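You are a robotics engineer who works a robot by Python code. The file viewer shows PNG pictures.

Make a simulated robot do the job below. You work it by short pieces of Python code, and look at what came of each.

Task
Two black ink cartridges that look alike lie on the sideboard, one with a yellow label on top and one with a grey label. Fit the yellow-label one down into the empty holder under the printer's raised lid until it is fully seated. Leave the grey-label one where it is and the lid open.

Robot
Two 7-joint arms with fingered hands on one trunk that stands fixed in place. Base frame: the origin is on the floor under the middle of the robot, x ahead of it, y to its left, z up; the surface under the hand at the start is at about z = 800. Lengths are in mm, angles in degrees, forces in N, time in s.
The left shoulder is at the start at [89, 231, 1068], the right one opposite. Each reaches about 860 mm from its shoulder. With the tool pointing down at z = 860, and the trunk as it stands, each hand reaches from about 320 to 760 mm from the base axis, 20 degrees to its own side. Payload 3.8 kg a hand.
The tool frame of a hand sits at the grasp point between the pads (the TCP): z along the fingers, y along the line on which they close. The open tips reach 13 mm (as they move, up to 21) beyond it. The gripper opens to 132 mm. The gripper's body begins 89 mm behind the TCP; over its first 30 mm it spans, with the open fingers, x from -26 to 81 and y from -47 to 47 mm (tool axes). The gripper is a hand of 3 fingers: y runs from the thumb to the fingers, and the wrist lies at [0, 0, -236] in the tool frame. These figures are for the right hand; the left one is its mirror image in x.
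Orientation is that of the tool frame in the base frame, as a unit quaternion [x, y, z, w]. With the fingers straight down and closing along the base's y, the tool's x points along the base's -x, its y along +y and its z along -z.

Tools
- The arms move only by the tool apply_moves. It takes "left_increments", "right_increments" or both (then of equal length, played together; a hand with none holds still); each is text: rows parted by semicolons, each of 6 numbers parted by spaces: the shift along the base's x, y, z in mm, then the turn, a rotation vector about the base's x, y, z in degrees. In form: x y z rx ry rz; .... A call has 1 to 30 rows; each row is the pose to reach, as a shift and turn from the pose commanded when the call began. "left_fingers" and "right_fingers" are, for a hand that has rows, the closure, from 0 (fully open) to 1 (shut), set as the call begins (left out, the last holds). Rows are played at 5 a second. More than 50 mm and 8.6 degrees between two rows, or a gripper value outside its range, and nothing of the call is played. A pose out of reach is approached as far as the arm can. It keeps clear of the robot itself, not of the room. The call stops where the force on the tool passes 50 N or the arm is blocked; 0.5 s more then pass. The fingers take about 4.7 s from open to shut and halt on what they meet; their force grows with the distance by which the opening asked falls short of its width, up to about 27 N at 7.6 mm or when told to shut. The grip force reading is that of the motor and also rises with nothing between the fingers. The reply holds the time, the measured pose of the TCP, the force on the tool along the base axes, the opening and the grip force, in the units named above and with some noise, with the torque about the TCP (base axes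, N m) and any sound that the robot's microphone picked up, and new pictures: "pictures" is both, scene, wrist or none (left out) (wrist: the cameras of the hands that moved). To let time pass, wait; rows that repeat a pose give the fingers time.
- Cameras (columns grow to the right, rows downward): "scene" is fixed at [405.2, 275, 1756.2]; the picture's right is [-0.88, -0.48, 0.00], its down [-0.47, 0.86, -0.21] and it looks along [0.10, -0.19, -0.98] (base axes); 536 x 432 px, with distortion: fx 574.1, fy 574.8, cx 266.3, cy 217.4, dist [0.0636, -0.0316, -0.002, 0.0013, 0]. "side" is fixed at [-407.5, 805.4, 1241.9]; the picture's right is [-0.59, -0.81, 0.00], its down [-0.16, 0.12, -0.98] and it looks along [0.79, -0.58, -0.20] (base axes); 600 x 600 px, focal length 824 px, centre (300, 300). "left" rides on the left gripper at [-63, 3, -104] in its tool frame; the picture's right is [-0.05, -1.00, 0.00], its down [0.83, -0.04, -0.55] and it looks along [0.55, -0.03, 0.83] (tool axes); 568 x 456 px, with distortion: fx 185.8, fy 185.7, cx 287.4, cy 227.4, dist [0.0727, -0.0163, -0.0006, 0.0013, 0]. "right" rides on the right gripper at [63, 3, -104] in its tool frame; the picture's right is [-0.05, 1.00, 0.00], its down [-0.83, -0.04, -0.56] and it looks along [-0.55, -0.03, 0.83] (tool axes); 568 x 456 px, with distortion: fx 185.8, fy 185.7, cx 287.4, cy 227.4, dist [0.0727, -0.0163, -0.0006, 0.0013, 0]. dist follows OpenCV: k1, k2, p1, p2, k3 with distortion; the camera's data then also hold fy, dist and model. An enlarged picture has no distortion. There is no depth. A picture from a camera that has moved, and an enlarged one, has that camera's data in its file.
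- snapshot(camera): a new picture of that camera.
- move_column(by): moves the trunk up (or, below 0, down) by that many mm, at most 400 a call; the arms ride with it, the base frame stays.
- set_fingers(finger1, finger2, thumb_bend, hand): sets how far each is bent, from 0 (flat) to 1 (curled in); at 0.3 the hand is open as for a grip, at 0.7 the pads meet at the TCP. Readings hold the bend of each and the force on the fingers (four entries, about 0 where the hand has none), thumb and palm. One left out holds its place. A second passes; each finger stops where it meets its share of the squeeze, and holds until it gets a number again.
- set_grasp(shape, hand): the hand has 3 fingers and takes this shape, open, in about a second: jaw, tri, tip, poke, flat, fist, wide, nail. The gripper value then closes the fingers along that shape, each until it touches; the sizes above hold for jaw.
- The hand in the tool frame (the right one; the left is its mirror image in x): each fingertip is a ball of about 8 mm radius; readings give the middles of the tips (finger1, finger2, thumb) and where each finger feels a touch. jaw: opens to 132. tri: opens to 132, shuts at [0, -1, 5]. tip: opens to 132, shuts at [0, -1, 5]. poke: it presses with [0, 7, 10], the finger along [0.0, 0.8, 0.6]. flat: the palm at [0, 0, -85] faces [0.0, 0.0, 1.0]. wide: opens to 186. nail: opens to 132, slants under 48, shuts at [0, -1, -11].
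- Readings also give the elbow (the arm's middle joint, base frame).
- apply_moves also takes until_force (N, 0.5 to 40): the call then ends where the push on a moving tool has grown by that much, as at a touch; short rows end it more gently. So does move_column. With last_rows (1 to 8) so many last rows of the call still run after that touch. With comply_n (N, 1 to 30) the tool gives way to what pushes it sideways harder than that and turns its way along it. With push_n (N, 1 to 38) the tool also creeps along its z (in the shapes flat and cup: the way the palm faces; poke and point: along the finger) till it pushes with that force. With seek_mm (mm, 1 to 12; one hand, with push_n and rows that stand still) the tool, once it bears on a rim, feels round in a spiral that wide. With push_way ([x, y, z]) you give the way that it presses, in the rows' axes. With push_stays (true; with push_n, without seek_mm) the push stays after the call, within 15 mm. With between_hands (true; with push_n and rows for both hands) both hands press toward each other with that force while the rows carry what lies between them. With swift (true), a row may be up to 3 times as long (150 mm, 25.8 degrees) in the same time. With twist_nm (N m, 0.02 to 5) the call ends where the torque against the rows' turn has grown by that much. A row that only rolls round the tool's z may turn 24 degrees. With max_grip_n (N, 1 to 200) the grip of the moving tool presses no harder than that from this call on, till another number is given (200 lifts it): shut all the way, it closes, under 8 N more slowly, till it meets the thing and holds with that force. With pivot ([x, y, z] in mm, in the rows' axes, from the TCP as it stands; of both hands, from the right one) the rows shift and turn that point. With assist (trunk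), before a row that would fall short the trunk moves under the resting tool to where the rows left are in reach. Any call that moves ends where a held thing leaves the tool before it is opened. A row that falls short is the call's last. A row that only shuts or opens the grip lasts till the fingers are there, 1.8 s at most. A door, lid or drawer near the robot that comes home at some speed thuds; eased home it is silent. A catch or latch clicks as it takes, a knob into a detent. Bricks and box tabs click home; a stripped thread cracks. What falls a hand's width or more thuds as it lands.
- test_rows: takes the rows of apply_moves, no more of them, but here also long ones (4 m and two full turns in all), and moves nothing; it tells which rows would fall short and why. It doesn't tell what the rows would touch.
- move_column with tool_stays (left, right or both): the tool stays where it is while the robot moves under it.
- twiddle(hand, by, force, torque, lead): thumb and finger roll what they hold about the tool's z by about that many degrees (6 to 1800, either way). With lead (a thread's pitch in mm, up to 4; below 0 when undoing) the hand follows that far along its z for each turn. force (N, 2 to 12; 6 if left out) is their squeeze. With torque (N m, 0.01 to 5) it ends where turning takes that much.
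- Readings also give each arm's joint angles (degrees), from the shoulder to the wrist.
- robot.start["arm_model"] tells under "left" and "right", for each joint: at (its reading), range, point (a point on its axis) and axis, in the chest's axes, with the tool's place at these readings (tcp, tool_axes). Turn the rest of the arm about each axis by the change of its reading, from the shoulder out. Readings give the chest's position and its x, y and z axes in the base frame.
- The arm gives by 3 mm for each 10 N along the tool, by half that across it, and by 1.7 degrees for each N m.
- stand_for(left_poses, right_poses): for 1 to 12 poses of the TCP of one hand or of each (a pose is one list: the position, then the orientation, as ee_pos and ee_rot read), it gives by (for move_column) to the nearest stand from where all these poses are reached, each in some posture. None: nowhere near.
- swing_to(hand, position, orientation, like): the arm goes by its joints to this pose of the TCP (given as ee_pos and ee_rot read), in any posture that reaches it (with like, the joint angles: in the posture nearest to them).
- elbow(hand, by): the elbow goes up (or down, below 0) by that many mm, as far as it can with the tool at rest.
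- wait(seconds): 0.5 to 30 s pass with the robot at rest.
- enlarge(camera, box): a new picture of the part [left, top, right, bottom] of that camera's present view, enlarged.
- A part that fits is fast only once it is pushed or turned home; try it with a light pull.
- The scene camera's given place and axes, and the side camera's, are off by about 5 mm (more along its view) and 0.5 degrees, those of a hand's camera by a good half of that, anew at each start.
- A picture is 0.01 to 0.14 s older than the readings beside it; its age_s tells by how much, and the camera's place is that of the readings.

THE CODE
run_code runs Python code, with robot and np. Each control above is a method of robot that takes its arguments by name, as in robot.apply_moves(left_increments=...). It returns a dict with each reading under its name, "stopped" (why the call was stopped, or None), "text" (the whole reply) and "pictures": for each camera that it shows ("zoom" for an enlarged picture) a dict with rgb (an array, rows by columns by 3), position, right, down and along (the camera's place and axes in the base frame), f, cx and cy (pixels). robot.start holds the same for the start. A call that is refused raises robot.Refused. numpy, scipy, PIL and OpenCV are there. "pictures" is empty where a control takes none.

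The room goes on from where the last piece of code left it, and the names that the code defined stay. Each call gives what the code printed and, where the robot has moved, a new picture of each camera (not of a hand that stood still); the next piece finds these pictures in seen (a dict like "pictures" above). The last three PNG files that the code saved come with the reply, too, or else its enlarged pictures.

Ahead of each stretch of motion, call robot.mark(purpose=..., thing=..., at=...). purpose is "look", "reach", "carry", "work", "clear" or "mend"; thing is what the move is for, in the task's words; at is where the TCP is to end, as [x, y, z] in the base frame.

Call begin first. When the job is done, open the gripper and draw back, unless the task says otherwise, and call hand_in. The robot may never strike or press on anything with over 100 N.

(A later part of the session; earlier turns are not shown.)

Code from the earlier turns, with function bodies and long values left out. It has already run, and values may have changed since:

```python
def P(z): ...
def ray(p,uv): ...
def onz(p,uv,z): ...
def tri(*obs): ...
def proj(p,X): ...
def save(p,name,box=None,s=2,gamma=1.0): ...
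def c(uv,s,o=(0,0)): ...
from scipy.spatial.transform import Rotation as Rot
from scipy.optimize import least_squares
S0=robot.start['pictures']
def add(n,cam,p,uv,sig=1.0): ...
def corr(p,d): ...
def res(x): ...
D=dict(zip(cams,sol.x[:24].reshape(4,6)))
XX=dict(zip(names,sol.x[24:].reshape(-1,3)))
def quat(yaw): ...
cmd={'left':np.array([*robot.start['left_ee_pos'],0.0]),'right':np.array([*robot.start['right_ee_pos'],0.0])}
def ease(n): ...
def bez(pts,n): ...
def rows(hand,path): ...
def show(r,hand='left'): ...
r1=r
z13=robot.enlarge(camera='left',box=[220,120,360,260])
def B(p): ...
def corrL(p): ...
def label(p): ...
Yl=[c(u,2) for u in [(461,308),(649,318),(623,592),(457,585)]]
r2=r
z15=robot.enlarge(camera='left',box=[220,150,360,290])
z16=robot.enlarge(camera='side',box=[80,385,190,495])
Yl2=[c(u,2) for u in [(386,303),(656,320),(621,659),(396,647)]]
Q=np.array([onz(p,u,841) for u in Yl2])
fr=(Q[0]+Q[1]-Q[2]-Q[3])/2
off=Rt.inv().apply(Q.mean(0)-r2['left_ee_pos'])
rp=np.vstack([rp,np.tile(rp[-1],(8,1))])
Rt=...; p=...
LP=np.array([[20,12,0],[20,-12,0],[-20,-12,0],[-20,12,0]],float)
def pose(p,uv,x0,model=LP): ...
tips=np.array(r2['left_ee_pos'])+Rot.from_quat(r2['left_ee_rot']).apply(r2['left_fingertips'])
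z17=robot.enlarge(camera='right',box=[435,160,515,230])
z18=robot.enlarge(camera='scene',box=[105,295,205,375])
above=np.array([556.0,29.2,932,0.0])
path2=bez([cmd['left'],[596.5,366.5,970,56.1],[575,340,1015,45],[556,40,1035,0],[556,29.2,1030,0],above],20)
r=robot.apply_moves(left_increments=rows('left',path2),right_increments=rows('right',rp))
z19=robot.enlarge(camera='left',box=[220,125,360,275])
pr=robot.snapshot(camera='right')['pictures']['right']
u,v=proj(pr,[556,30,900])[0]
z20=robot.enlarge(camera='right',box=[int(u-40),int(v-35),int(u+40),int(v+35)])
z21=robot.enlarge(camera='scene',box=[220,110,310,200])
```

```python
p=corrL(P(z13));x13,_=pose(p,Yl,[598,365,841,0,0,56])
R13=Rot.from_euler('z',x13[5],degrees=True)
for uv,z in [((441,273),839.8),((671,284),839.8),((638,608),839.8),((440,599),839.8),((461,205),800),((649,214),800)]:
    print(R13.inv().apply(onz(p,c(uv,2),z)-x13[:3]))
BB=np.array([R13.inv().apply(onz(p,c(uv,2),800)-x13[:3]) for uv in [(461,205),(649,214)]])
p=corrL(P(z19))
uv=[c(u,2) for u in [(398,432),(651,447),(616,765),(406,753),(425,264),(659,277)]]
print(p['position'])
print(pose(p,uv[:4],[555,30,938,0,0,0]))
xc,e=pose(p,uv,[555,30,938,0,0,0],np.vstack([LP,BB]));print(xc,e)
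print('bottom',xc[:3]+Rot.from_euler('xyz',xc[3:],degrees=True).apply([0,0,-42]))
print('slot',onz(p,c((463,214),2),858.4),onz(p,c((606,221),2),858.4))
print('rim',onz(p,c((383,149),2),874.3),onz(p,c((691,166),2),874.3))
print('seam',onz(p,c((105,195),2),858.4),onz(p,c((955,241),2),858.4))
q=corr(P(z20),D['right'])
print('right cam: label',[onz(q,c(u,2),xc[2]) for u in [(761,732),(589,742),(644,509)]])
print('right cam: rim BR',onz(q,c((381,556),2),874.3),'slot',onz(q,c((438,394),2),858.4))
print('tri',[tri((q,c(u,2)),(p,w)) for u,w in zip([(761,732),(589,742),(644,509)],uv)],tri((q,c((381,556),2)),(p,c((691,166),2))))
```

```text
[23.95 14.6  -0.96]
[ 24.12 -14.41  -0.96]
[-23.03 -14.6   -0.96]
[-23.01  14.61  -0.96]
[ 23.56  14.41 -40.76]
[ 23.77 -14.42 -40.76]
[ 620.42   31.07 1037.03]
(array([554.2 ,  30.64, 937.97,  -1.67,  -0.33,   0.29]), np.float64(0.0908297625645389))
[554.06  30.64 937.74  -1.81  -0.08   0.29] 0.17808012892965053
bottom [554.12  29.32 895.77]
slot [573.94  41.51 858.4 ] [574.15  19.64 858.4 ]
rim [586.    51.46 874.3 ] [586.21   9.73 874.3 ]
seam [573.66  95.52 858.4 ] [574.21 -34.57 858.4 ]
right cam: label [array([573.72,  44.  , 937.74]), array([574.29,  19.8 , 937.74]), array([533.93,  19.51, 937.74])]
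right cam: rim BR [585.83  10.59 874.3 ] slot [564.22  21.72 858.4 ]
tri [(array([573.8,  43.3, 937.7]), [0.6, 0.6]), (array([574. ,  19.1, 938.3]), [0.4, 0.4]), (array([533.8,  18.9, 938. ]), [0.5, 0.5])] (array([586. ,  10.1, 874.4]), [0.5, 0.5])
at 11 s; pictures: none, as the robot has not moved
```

```python
def lin(d,n,smooth=True):
    ts=ease(n) if smooth else np.arange(1,n+1)/n
    return '; '.join(' '.join(f'{v*t:.2f}' for v in d) for t in ts)
robot.mark(purpose='carry',thing='yellow-label ink cartridge',at=[557.5,28.5,916])
r=robot.apply_moves(left_increments=lin([2.1,0,-16,1.8,0,0],3))
show(r);r4=r
z22=robot.enlarge(camera='left',box=[220,125,360,275])
save(P(z22),'a.png',None,2,0.6)
z23=robot.enlarge(camera='right',box=[int(u-40),int(v-35),int(u+40),int(v+35)])
save(P(z23),'b.png',None,2,0.6)
```

```text
stopped: None
time: 12.1
left_ee_pos: [558.2, 29.9, 917.6]
left_ee_rot: [-0.003, 1.0, 0.014, 0.0]
left_ft_force: [-0.6, -0.2, -0.1]
left_wrist_torque: [0.0, 0.02, 0.0]
left_grip_width: 24.7
left_gripper_force: 27.0
left_shape: jaw
left_bend: [0.62, 0.62, 0.63]
left_finger forces: [13.2, 13.2, 0.0, 0.0, 26.5, 0.1]
left_fingertips: [[-11.6, 20.7, 5.4], [12.2, 20.9, 4.8], [0.0, -19.6, 4.3]]
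left_touch: [[-12.2, 15.9, 4.5], [12.3, 15.9, 4.8], [-0.4, -14.1, 3.7]]
left_joint angles: [135.8, 42.5, -92.1, 78.4, -68.9, 86.5, -27.3]
left_elbow: [395.1, 273.1, 1167.3]
left joints allow a turn about the tool's z of: [140.0, -220.0]
trunk travel left (down, up): [-349.0, 133.0]
chest position: [47.5, -0.2, 1048.4]
chest axes: [[0.8733, 0.0, -0.4872], [0.0, 1.0, -0.0001], [0.4872, 0.0001, 0.8733]]
at 12 s; pictures: scene, left, side, a.png, b.png
```

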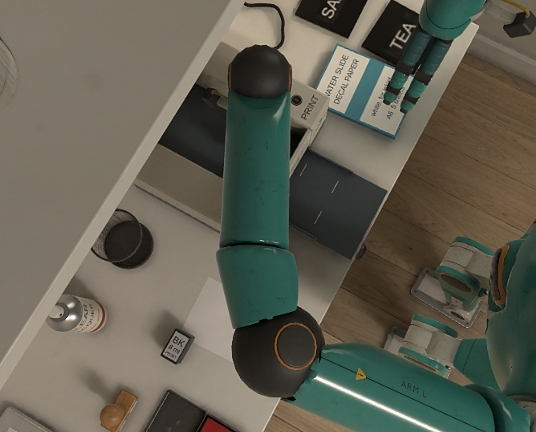

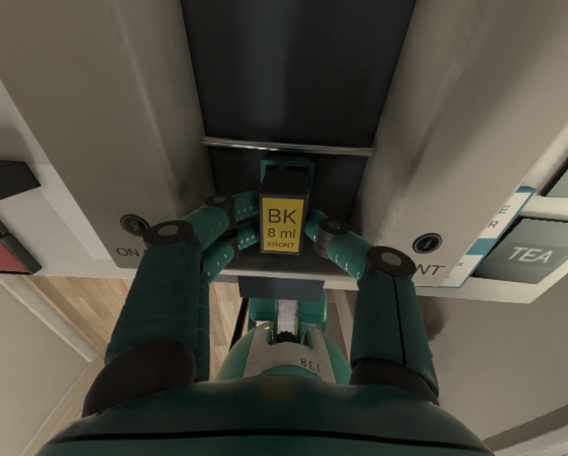

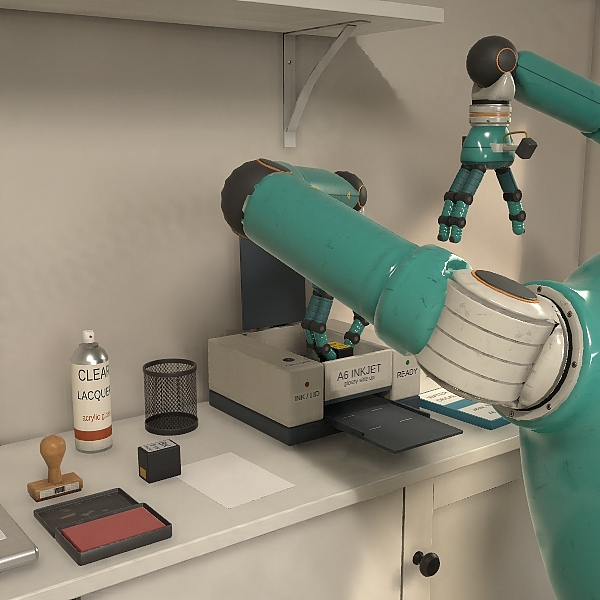

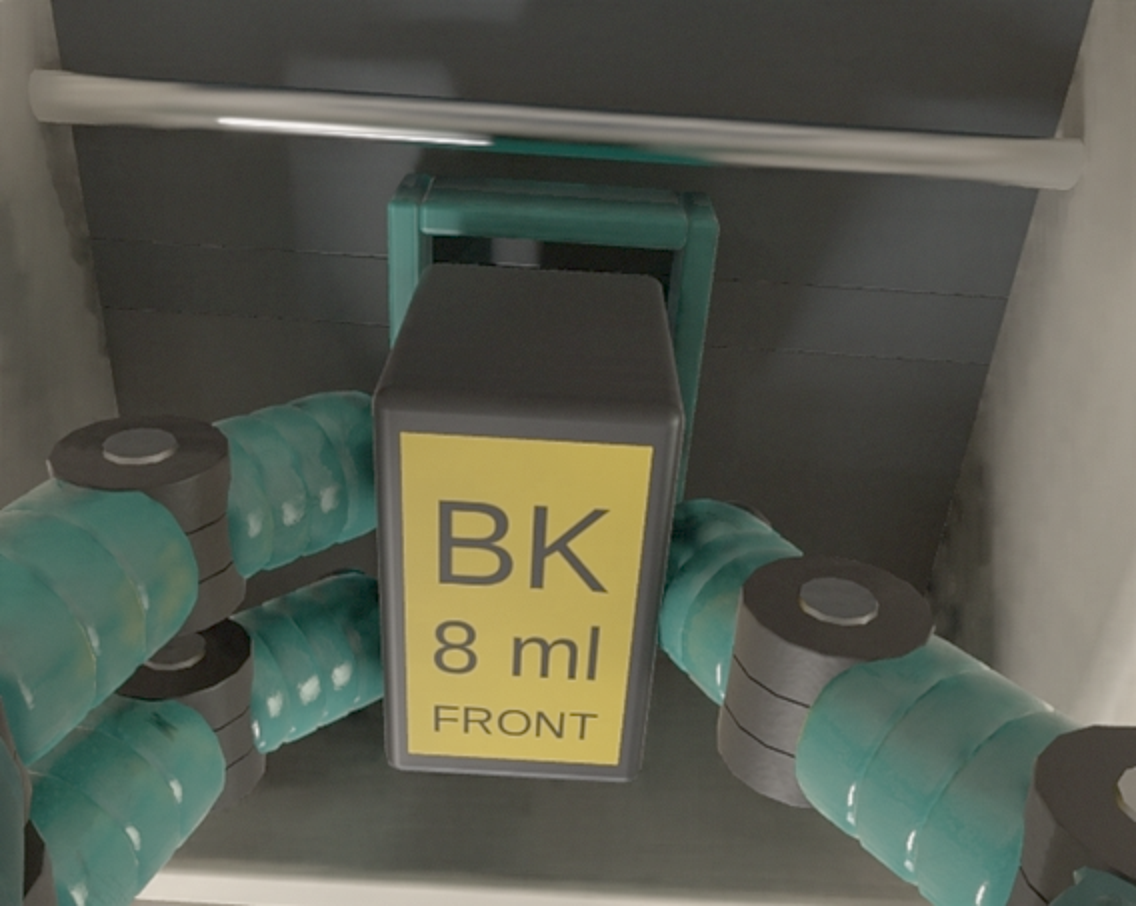

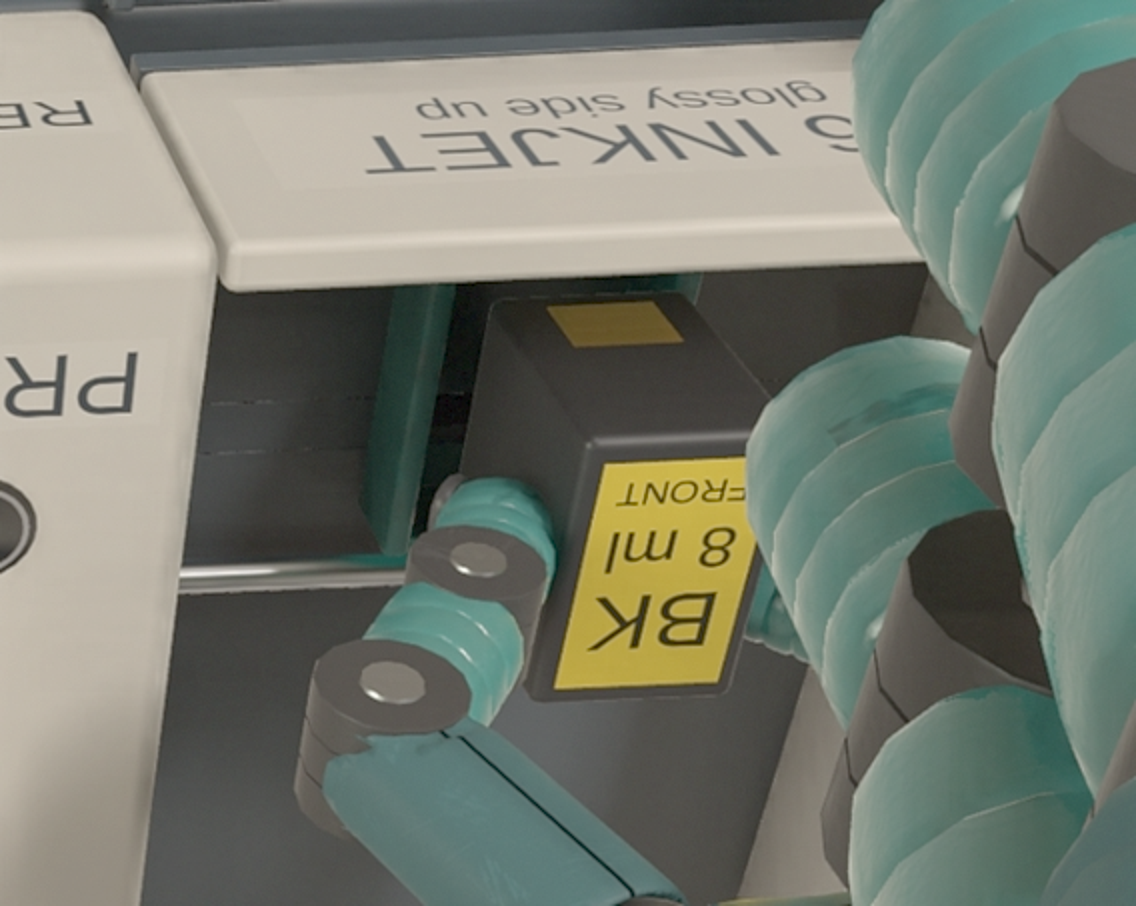

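```python
p=corrL(P(z22))
uv=[c(u_,2) for u_ in [(400,432),(652,447),(617,765),(407,753),(427,264),(660,277)]]
xc,e=pose(p,uv,[555,30,920,0,0,0],np.vstack([LP,BB]));print(p['position'],xc,e)
bot=xc[:3]+Rot.from_euler('xyz',xc[3:],degrees=True).apply([0,0,-42])
a,b=onz(p,c((388,203),2),874.3),onz(p,c((720,222),2),874.3)
H=(a+b)/2-[29.9,0.13,0];d=(H-bot)[:2]
print('bottom',bot,'rim',a,b,'holder',H,'d',d)
if np.abs(d).max()<2:
    robot.mark(purpose='carry',thing='yellow-label ink cartridge into the holder',at=[558+d[0],29.5+d[1],894])
    rws='; '.join(f'{d[0]:.2f} {d[1]:.2f} {-z} 0 0 0' for z in (2,5,8,11,14,16.5,19,21,23,25))
    r=robot.apply_moves(left_increments=rws,until_force=5)
    show(r);r5=r
    z24=robot.enlarge(camera='left',box=[220,125,360,275])
    save(P(z24),'a.png',None,2,0.6)
    z25=robot.enlarge(camera='right',box=[int(u-40),int(v-35),int(u+40),int(v+35)])
    save(P(z25),'b.png',None,2,0.6)
```

```text
[ 622.12   30.54 1022.12] [555.97  32.73 922.61  -0.3   -0.22   0.23] 0.32887787115299716
bottom [556.13  32.51 880.61] rim [584.71  52.7  874.3 ] [585.04  10.77 874.3 ] holder [554.98  31.6  874.3 ] d [-1.16 -0.91]
stopped: stopped in row 10 (left hand): the force on the tool changed by as much as was asked; the commanded pose now lies on the row's line, as far along as the tool got
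time: 14.8
left_ee_pos: [557.0, 28.2, 895.1]
left_ee_rot: [-0.003, 1.0, 0.014, 0.0]
left_ft_force: [-0.2, 0.2, 1.3]
left_wrist_torque: [-0.02, 0.04, 0.0]
left_grip_width: 24.8
left_gripper_force: 26.8
left_shape: jaw
left_bend: [0.62, 0.62, 0.63]
left_finger forces: [13.7, 13.9, 0.0, 0.1, 27.6, 0.0]
left_fingertips: [[-11.6, 20.7, 5.4], [12.2, 20.9, 4.8], [0.0, -19.6, 4.3]]
left_touch: [[-12.2, 16.1, 4.9], [12.2, 16.2, 4.2], [0.7, -14.0, 3.9]]
left_joint angles: [134.9, 42.1, -94.1, 79.6, -69.3, 83.6, -26.6]
left_elbow: [397.5, 274.6, 1159.8]
left joints allow a turn about the tool's z of: [140.0, -220.0]
trunk travel left (down, up): [-349.0, 132.0]
chest position: [47.4, -0.3, 1048.6]
chest axes: [[0.8735, 0.0, -0.4869], [0.0, 1.0, 0.0], [0.4869, 0.0, 0.8735]]
stopped in row 10 (left hand): the force on the tool changed by as much as was asked; the commanded pose now lies on the row's line, as far along as the tool got
at 15 s; pictures: scene, left, side, a.png, b.png
```

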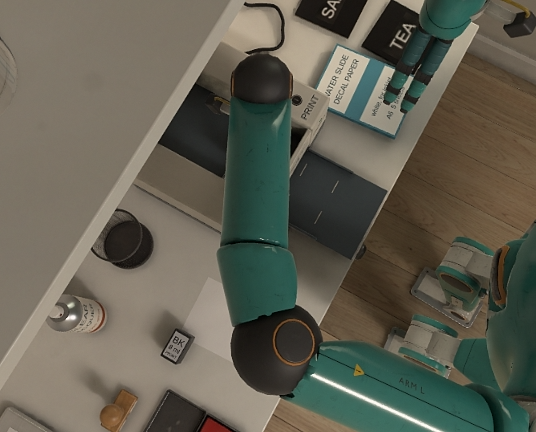

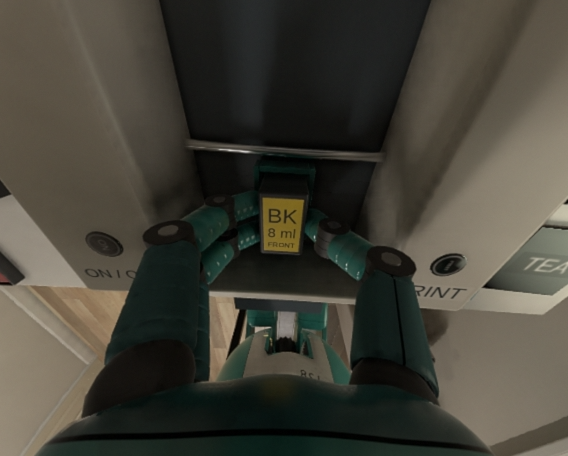

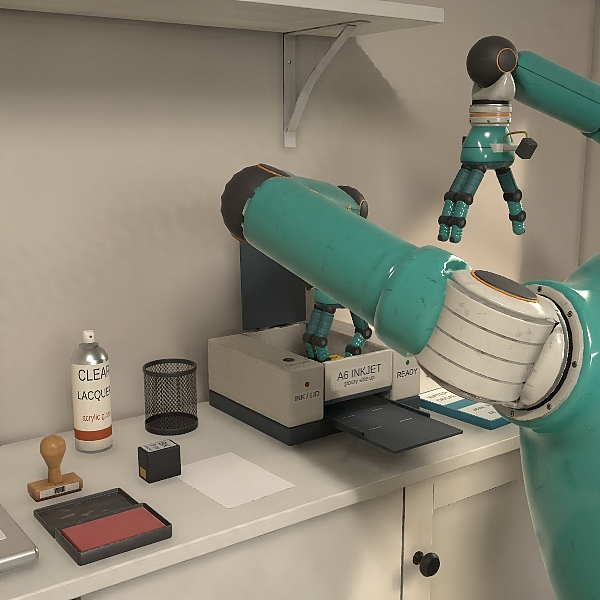

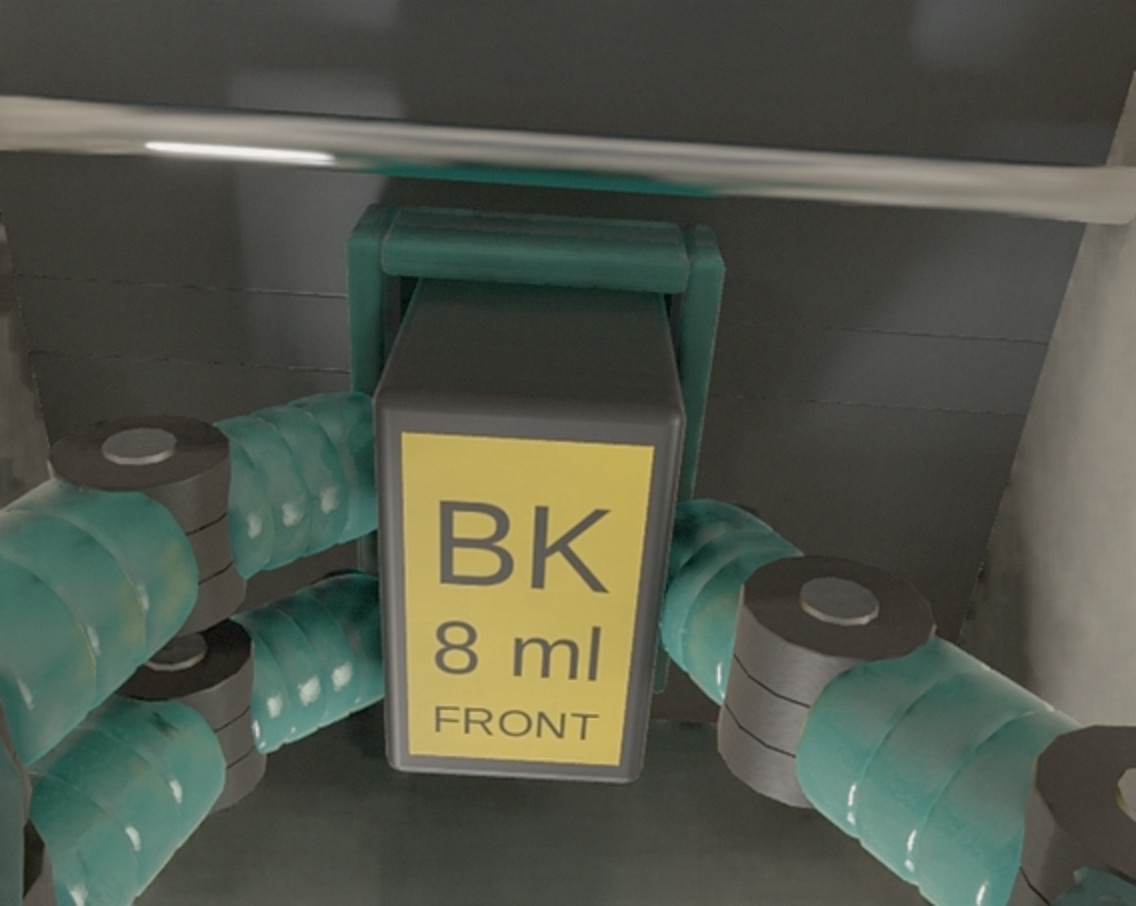

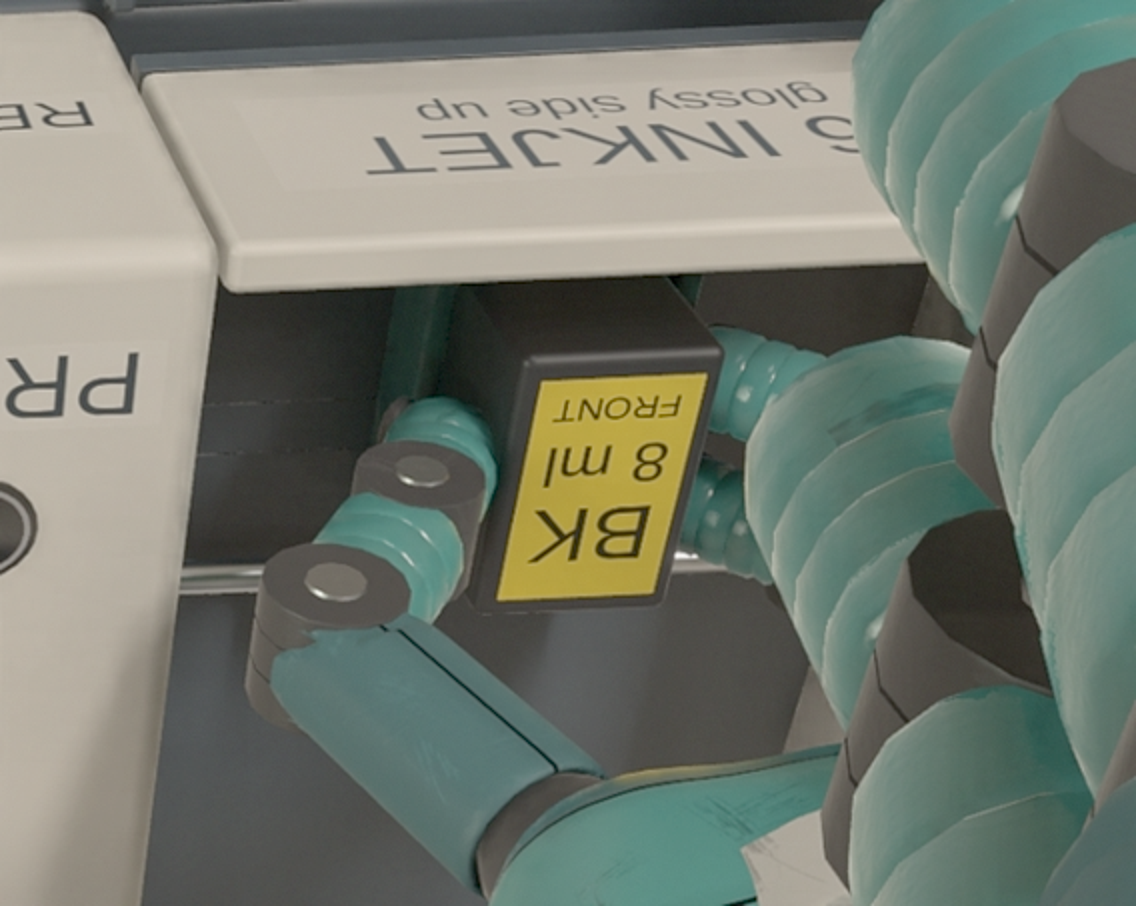

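```python
robot.mark(purpose='work',thing='yellow-label ink cartridge, pressed home in the holder',at=[557,28.3,894])
r=robot.apply_moves(left_increments='; '.join(['0 0 0 0 0 0']*6),push_n=16)
show(r);r6=r
z26=robot.enlarge(camera='left',box=[220,125,360,275])
save(P(z26),'a.png',None,2,0.6)
z27=robot.enlarge(camera='right',box=[int(u-40),int(v-35),int(u+40),int(v+35)])
save(P(z27),'b.png',None,2,0.6)
z28=robot.enlarge(camera='side',box=[280,310,430,440])
save(P(z28),'c.png',None,1.5,0.8)
print(label(P(z25)),label(P(z27)))
```

```text
stopped: None
time: 16.1
left_ee_pos: [556.8, 28.3, 894.8]
left_ee_rot: [-0.003, 1.0, 0.013, 0.002]
left_ft_force: [-1.7, -0.5, 15.6]
left_mean force: [-1.06, 0.62, 12.25]
left_wrist_torque: [-0.03, 0.03, 0.03]
left_grip_width: 25.3
left_gripper_force: 27.4
left_shape: jaw
left_bend: [0.62, 0.63, 0.63]
left_finger forces: [14.8, 15.1, 0.1, 0.0, 30.2, 0.0]
left_fingertips: [[-11.6, 20.7, 5.4], [12.2, 20.9, 4.8], [0.0, -19.6, 4.3]]
left_touch: [[-12.1, 15.6, 5.5], [11.8, 15.9, 5.4], [-0.6, -13.9, 3.1]]
left_joint angles: [134.7, 42.0, -94.0, 79.5, -69.6, 83.5, -26.6]
left_elbow: [397.3, 274.6, 1161.2]
left joints allow a turn about the tool's z of: [140.0, -220.0]
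trunk travel left (down, up): [-349.0, 132.0]
chest position: [45.9, -0.1, 1048.7]
chest axes: [[0.874, 0.0, -0.4859], [0.0, 1.0, 0.0001], [0.4859, -0.0001, 0.874]]
[[353 188]
 [325 296]
 [250 300]
 [270 191]] [[352 190]
 [324 298]
 [249 301]
 [269 193]]
at 16 s; pictures: scene, side, a.png, b.png, c.png
```

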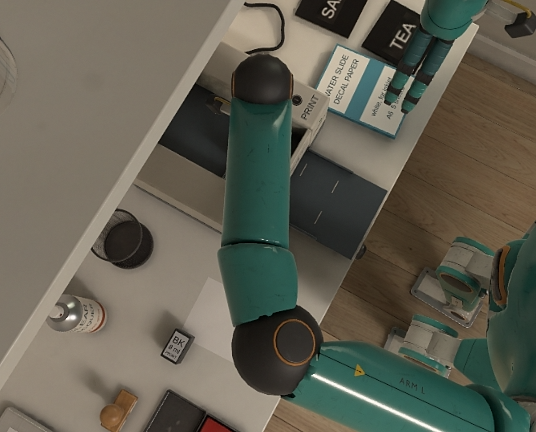

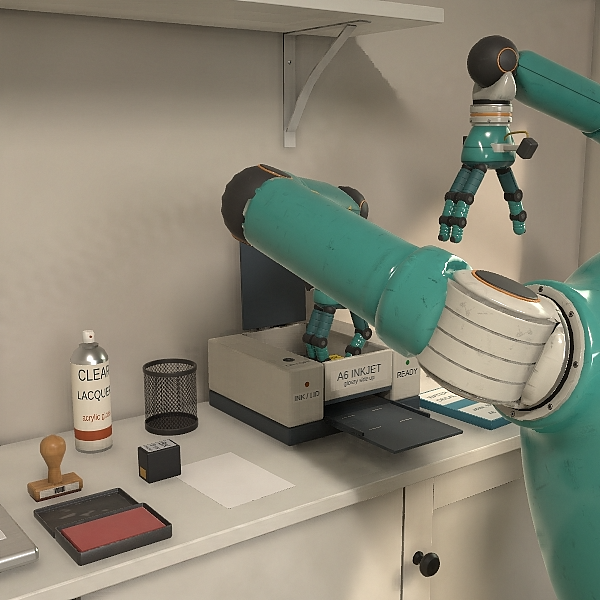

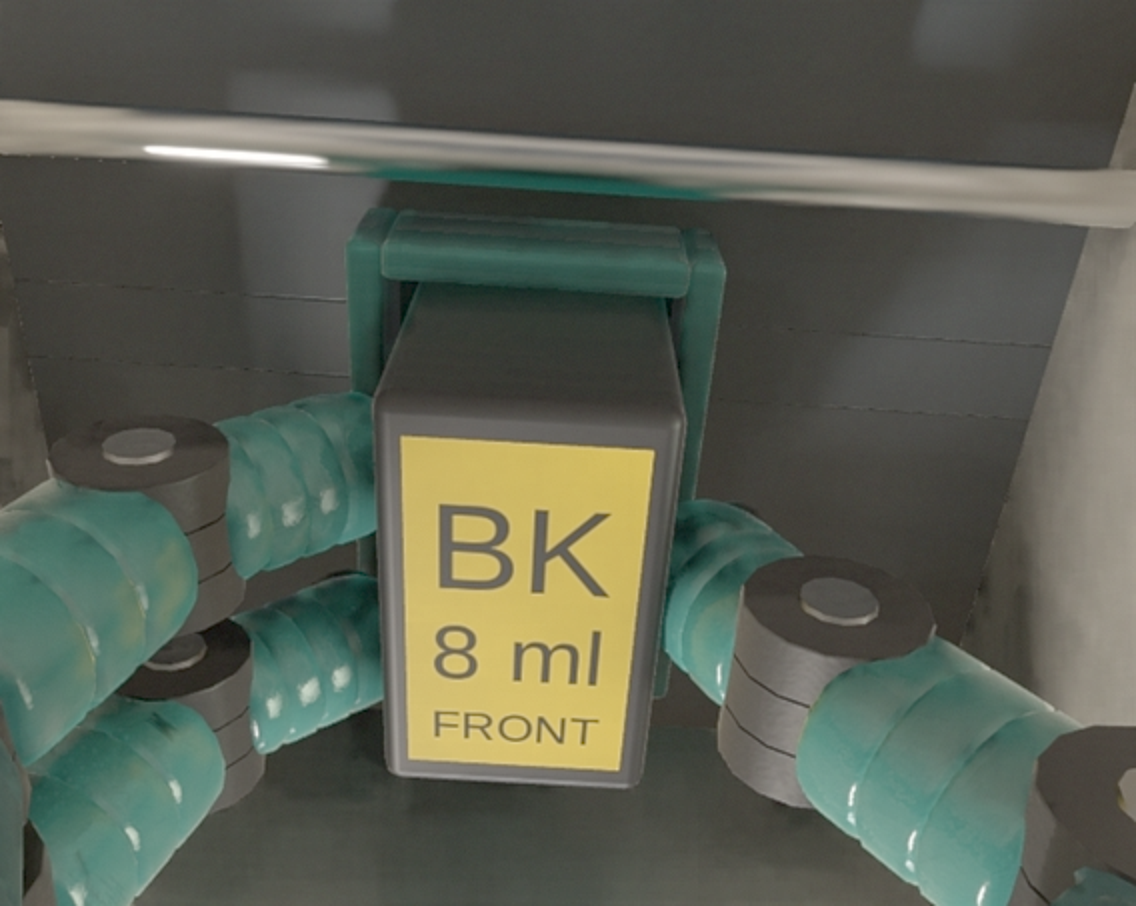

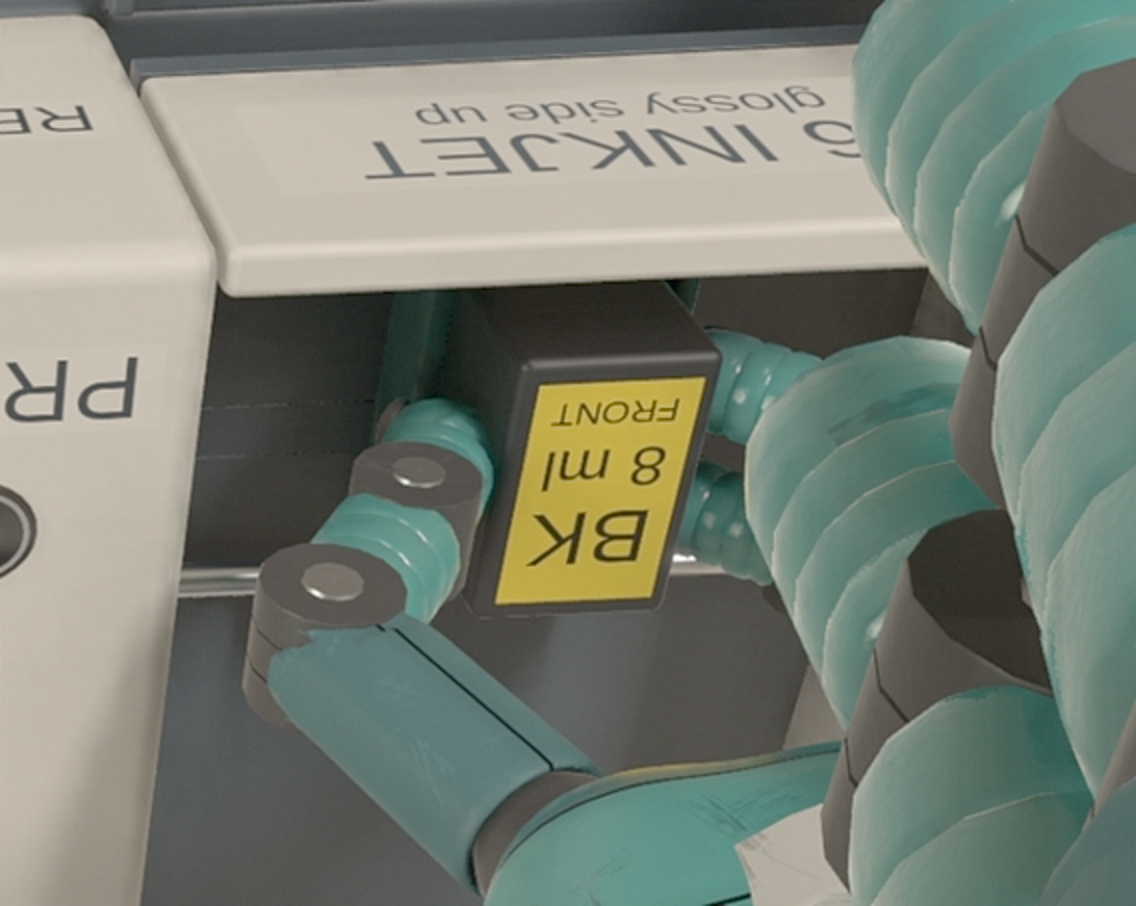

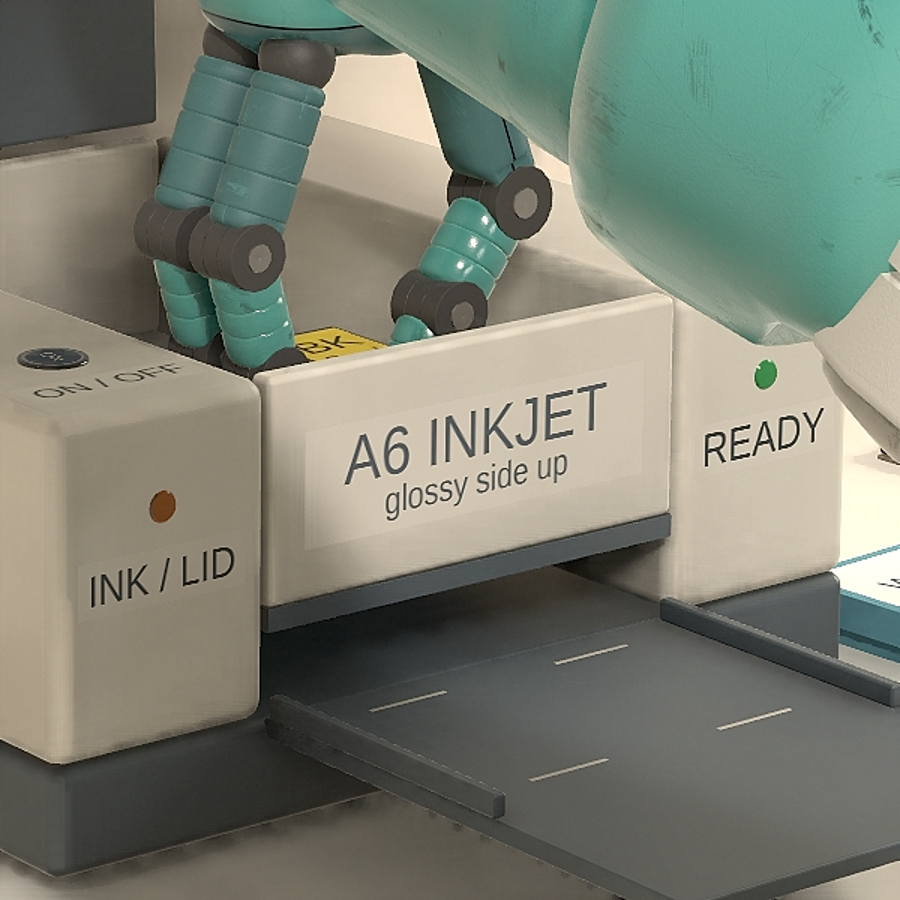

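```python
p=corrL(P(z26))
uv=[c(u_,2) for u_ in [(400,435),(655,450),(618,771),(407,759)]]
print('label',pose(p,uv,[555,30,900,0,0,0]))
print('floor seam',onz(p,c((19,281),2),858.4),onz(p,c((1050,347),2),858.4),'rim',onz(p,c((347,242),2),874.3),onz(p,c((727,264),2),874.3))
robot.mark(purpose='work',thing='yellow-label ink cartridge, light pull to check the fit',at=[557,28.3,896.5])
r=robot.apply_moves(left_increments='0 0 2.5 0 0 0; 0 0 4.8 0 0 0; 0 0 6 0 0 0')
show(r);r7=r
z29=robot.enlarge(camera='left',box=[220,125,360,275])
save(P(z29),'a.png',None,2,0.6)
z30=robot.enlarge(camera='right',box=[int(u-40),int(v-35),int(u+40),int(v+35)])
print(label(P(z25)),label(P(z30)))
```

```text
label (array([555.95,  30.16, 902.27,   0.14,  -0.37,  -0.02]), np.float64(0.06611727348530394))
floor seam [573.69  96.48 858.4 ] [573.39 -35.14 858.4 ] rim [585.62  51.61 874.3 ] [585.81   9.78 874.3 ]
stopped: None
time: 16.8
left_ee_pos: [557.1, 28.3, 895.2]
left_ee_rot: [-0.003, 1.0, 0.015, -0.001]
left_ft_force: [-2.1, -0.1, 5.7]
left_wrist_torque: [-0.06, -0.01, -0.03]
left_grip_width: 25.2
left_gripper_force: 26.8
left_shape: jaw
left_bend: [0.62, 0.62, 0.63]
left_finger forces: [14.4, 14.7, 0.1, 0.1, 29.2, 0.0]
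left_fingertips: [[-11.6, 20.7, 5.4], [12.2, 20.9, 4.8], [0.0, -19.6, 4.3]]
left_touch: [[-12.1, 16.6, 4.8], [11.8, 15.7, 4.5], [0.0, -13.8, 4.2]]
left_joint angles: [134.8, 41.9, -94.0, 79.2, -69.4, 83.8, -26.8]
left_elbow: [399.8, 272.4, 1162.6]
left joints allow a turn about the tool's z of: [140.0, -220.0]
trunk travel left (down, up): [-349.0, 132.0]
chest position: [47.2, 0.1, 1048.8]
chest axes: [[0.8736, 0.0, -0.4867], [0.0, 1.0, 0.0], [0.4867, 0.0, 0.8736]]
[[353 188]
 [325 296]
 [250 300]
 [270 191]] [[351 188]
 [326 295]
 [249 301]
 [270 193]]
at 17 s; pictures: scene, side, a.png
```

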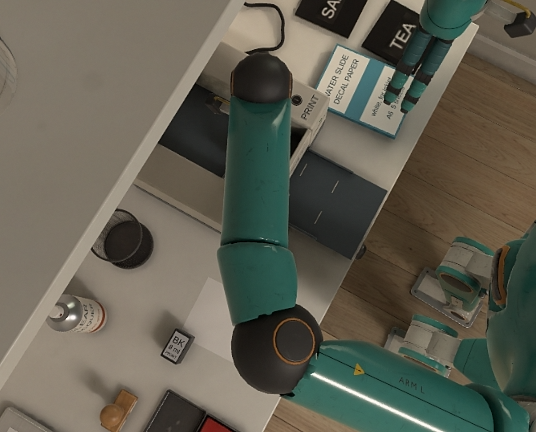

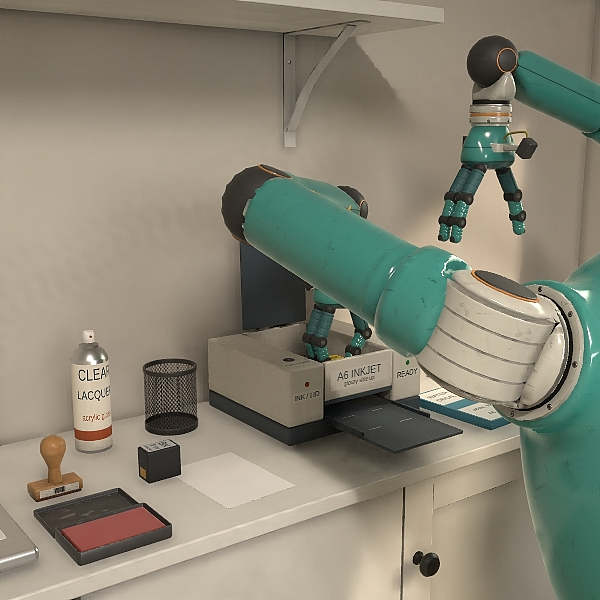

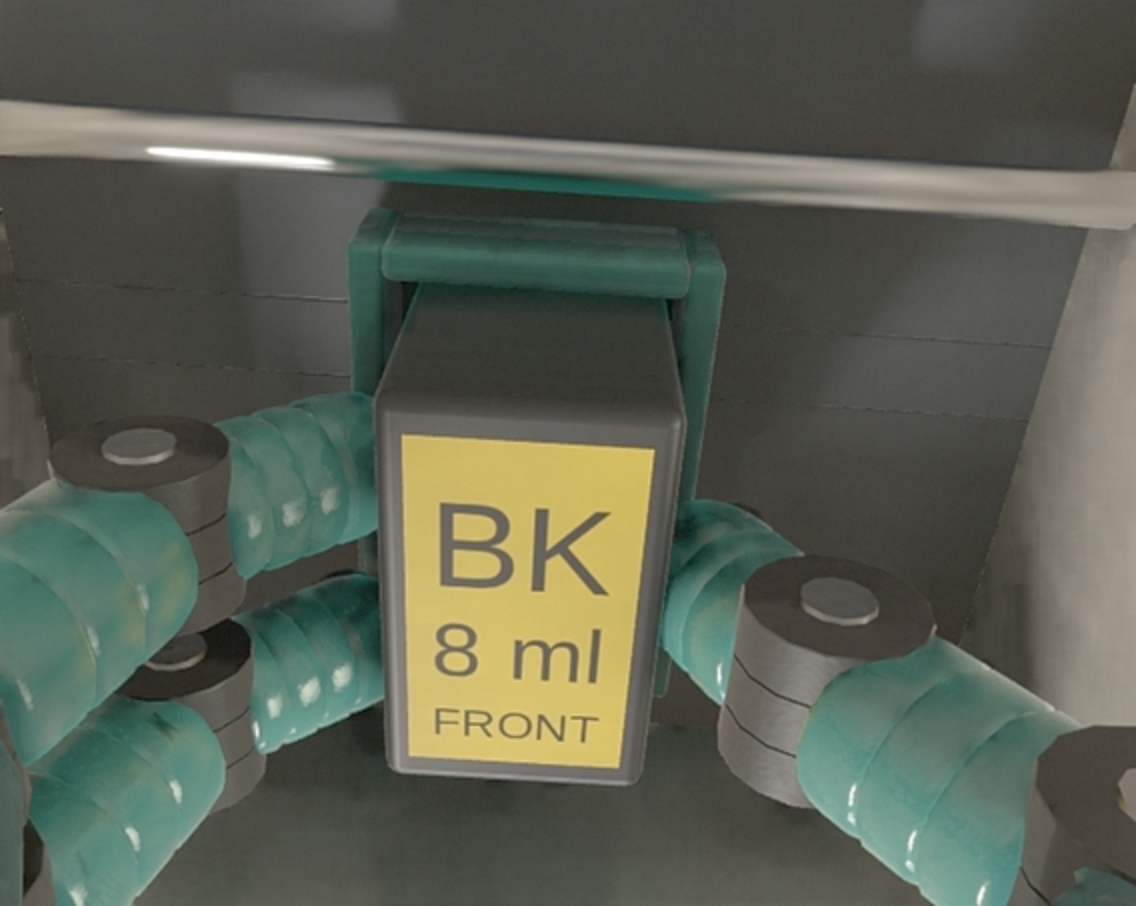

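```python
r=robot.apply_moves(left_increments='0 0 2.5 0 0 0; 0 0 4.5 0 0 0; 0 0 5.5 0 0 0')
show(r);r8=r
z31=robot.enlarge(camera='left',box=[220,125,360,275])
save(P(z31),'a.png',None,2,0.6)
z32=robot.enlarge(camera='right',box=[int(u-40),int(v-35),int(u+40),int(v+35)])
print(label(P(z25)),label(P(z32)))
save(P(z32),'b.png',None,2,0.6)
```

```text
stopped: None
time: 17.6
left_ee_pos: [557.0, 28.2, 897.0]
left_ee_rot: [-0.003, 1.0, 0.016, -0.001]
left_ft_force: [-0.7, -0.2, -0.1]
left_wrist_torque: [0.03, 0.02, 0.03]
left_grip_width: 25.1
left_gripper_force: 27.0
left_shape: jaw
left_bend: [0.62, 0.63, 0.63]
left_finger forces: [13.8, 14.0, 0.0, 0.1, 27.9, 0.1]
left_fingertips: [[-11.6, 20.7, 5.4], [12.2, 20.9, 4.8], [0.0, -19.6, 4.3]]
left_touch: [[-12.5, 16.3, 5.3], [12.5, 16.0, 4.9], [-0.6, -13.7, 3.5]]
left_joint angles: [135.0, 41.9, -93.9, 79.2, -69.3, 84.2, -26.8]
left_elbow: [399.3, 276.0, 1162.0]
left joints allow a turn about the tool's z of: [140.0, -220.0]
trunk travel left (down, up): [-349.0, 132.0]
chest position: [47.6, 0.1, 1048.9]
chest axes: [[0.8734, 0.0, -0.487], [0.0, 1.0, 0.0], [0.487, 0.0, 0.8734]]
[[353 188]
 [325 296]
 [250 300]
 [270 191]] [[355 191]
 [329 300]
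 [252 304]
 [273 195]]
at 18 s; pictures: scene, side, a.png, b.png
```

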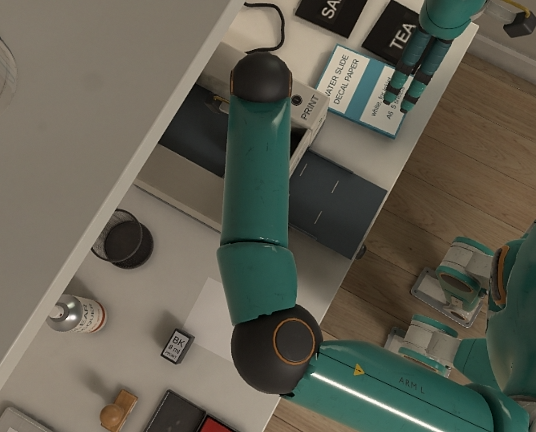

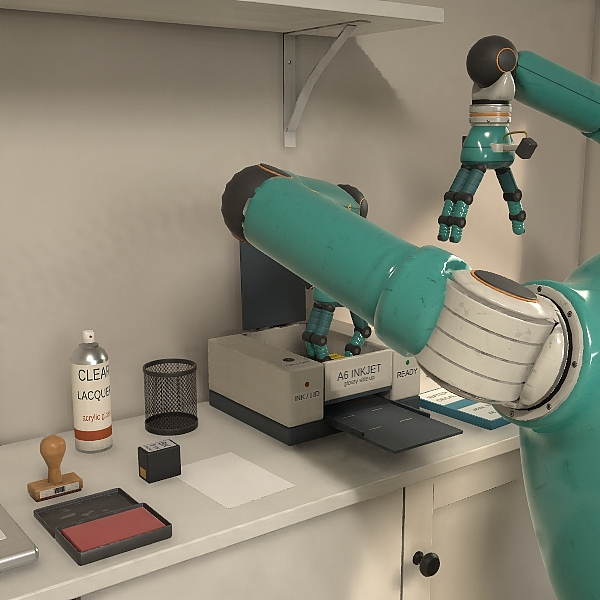

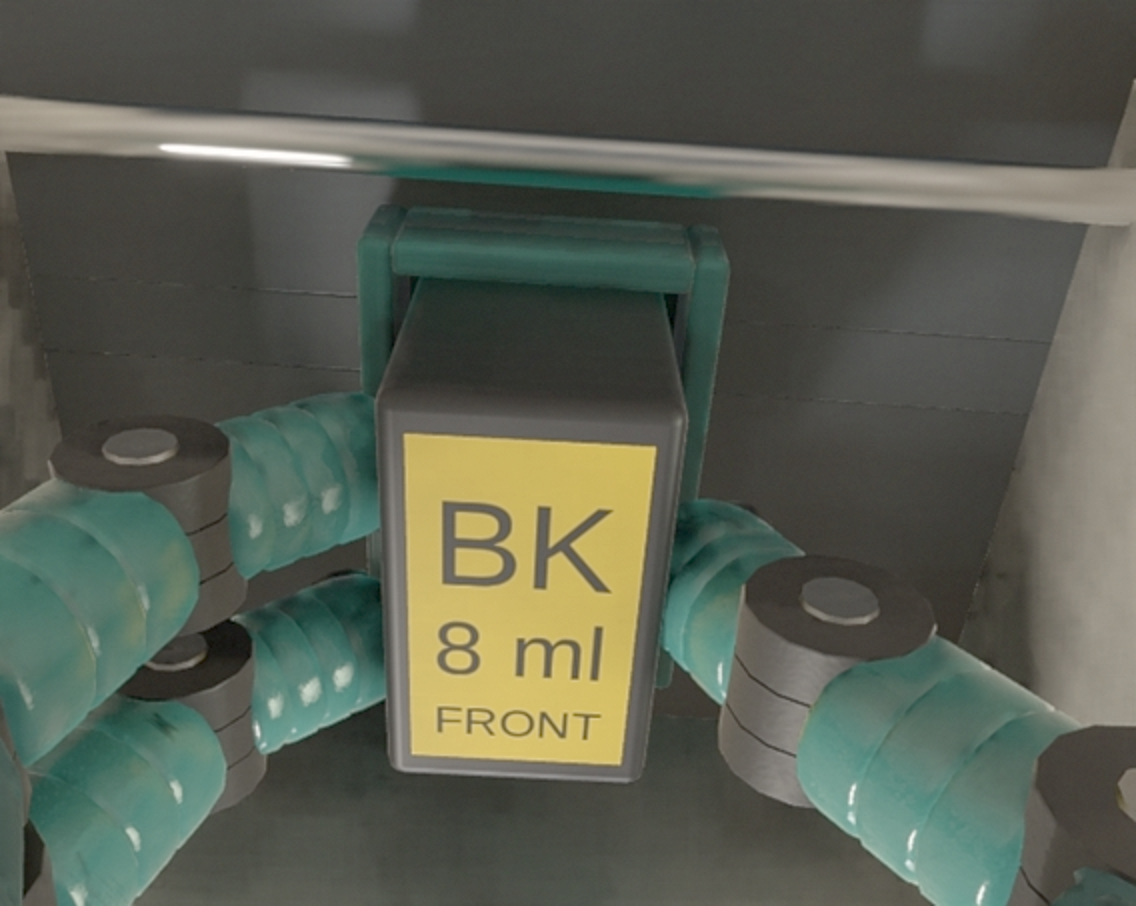

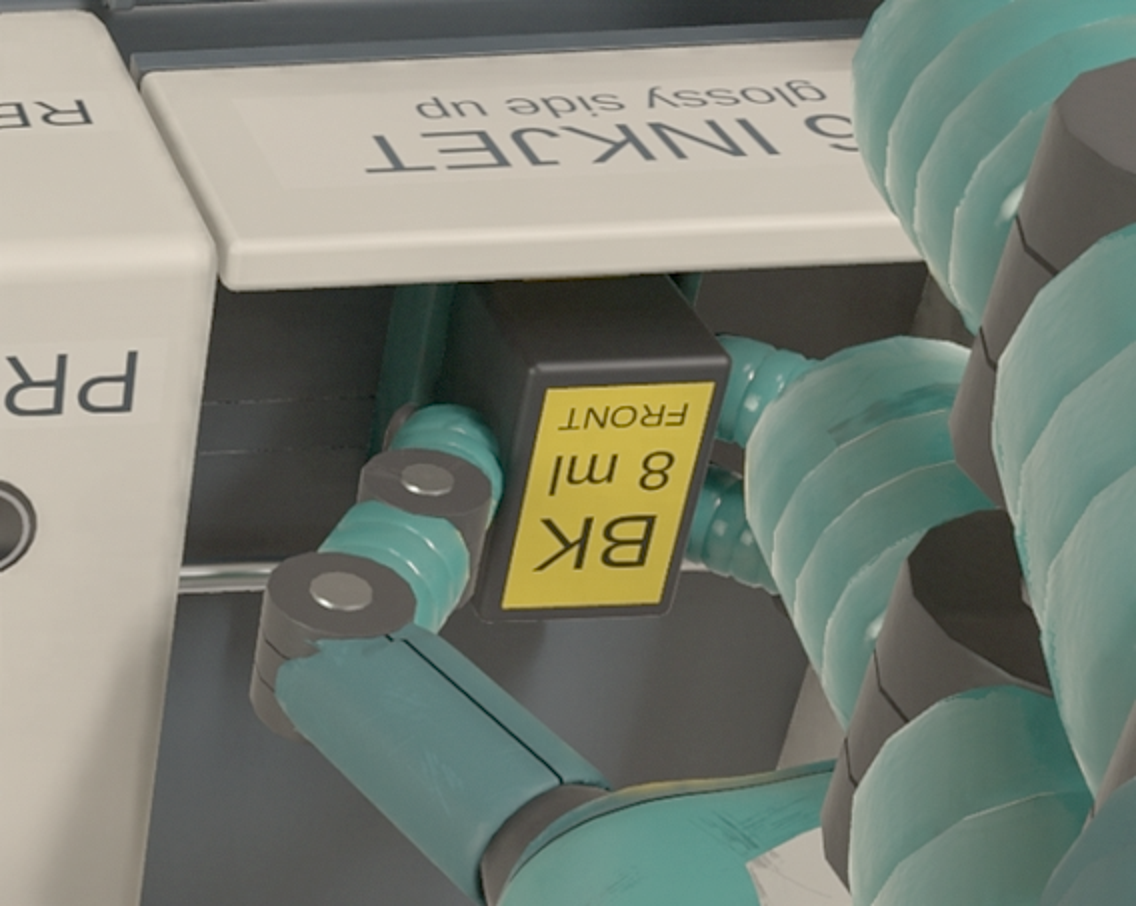

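```python
robot.mark(purpose='work',thing='yellow-label ink cartridge, pressed home in the holder',at=[557,28.2,894.5])
r=robot.apply_moves(left_increments='; '.join(['0 -0.3 0 0 0 0']*8),push_n=27)
show(r);r9=r
z33=robot.enlarge(camera='left',box=[220,125,360,275])
save(P(z33),'a.png',None,2,0.6)
z34=robot.enlarge(camera='side',box=[280,310,430,440])
save(P(z34),'b.png',None,1.5,0.8)
print(label(P(z28)),label(P(z34)))
```

```text
stopped: None
time: 19.5
left_ee_pos: [557.1, 27.2, 893.7]
left_ee_rot: [-0.002, 1.0, 0.014, 0.003]
left_ft_force: [-0.7, 1.2, 25.3]
left_mean force: [-1.3, 1.48, 22.56]
left_wrist_torque: [0.15, 0.01, -0.03]
left_grip_width: 26.5
left_gripper_force: 26.7
left_shape: jaw
left_bend: [0.62, 0.62, 0.63]
left_finger forces: [16.0, 16.0, 0.0, 0.1, 31.3, 0.1]
left_fingertips: [[-11.7, 21.9, 5.4], [11.6, 22.4, 4.0], [0.4, -18.8, 3.0]]
left_touch: [[-11.9, 16.9, 5.0], [12.4, 17.3, 4.5], [-0.3, -12.5, 2.7]]
left_joint angles: [134.4, 41.8, -93.8, 79.4, -70.1, 83.6, -26.4]
left_elbow: [398.6, 273.6, 1158.7]
left joints allow a turn about the tool's z of: [140.0, -220.0]
trunk travel left (down, up): [-349.0, 132.0]
chest position: [45.1, -0.6, 1048.5]
chest axes: [[0.8743, 0.0, -0.4853], [0.0, 1.0, 0.0], [0.4853, 0.0, 0.8743]]
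[[197 225]
 [223 218]
 [256 229]
 [209 240]] [[196 224]
 [222 218]
 [253 231]
 [207 240]]
at 20 s; pictures: scene, left, side, a.png, b.png
```

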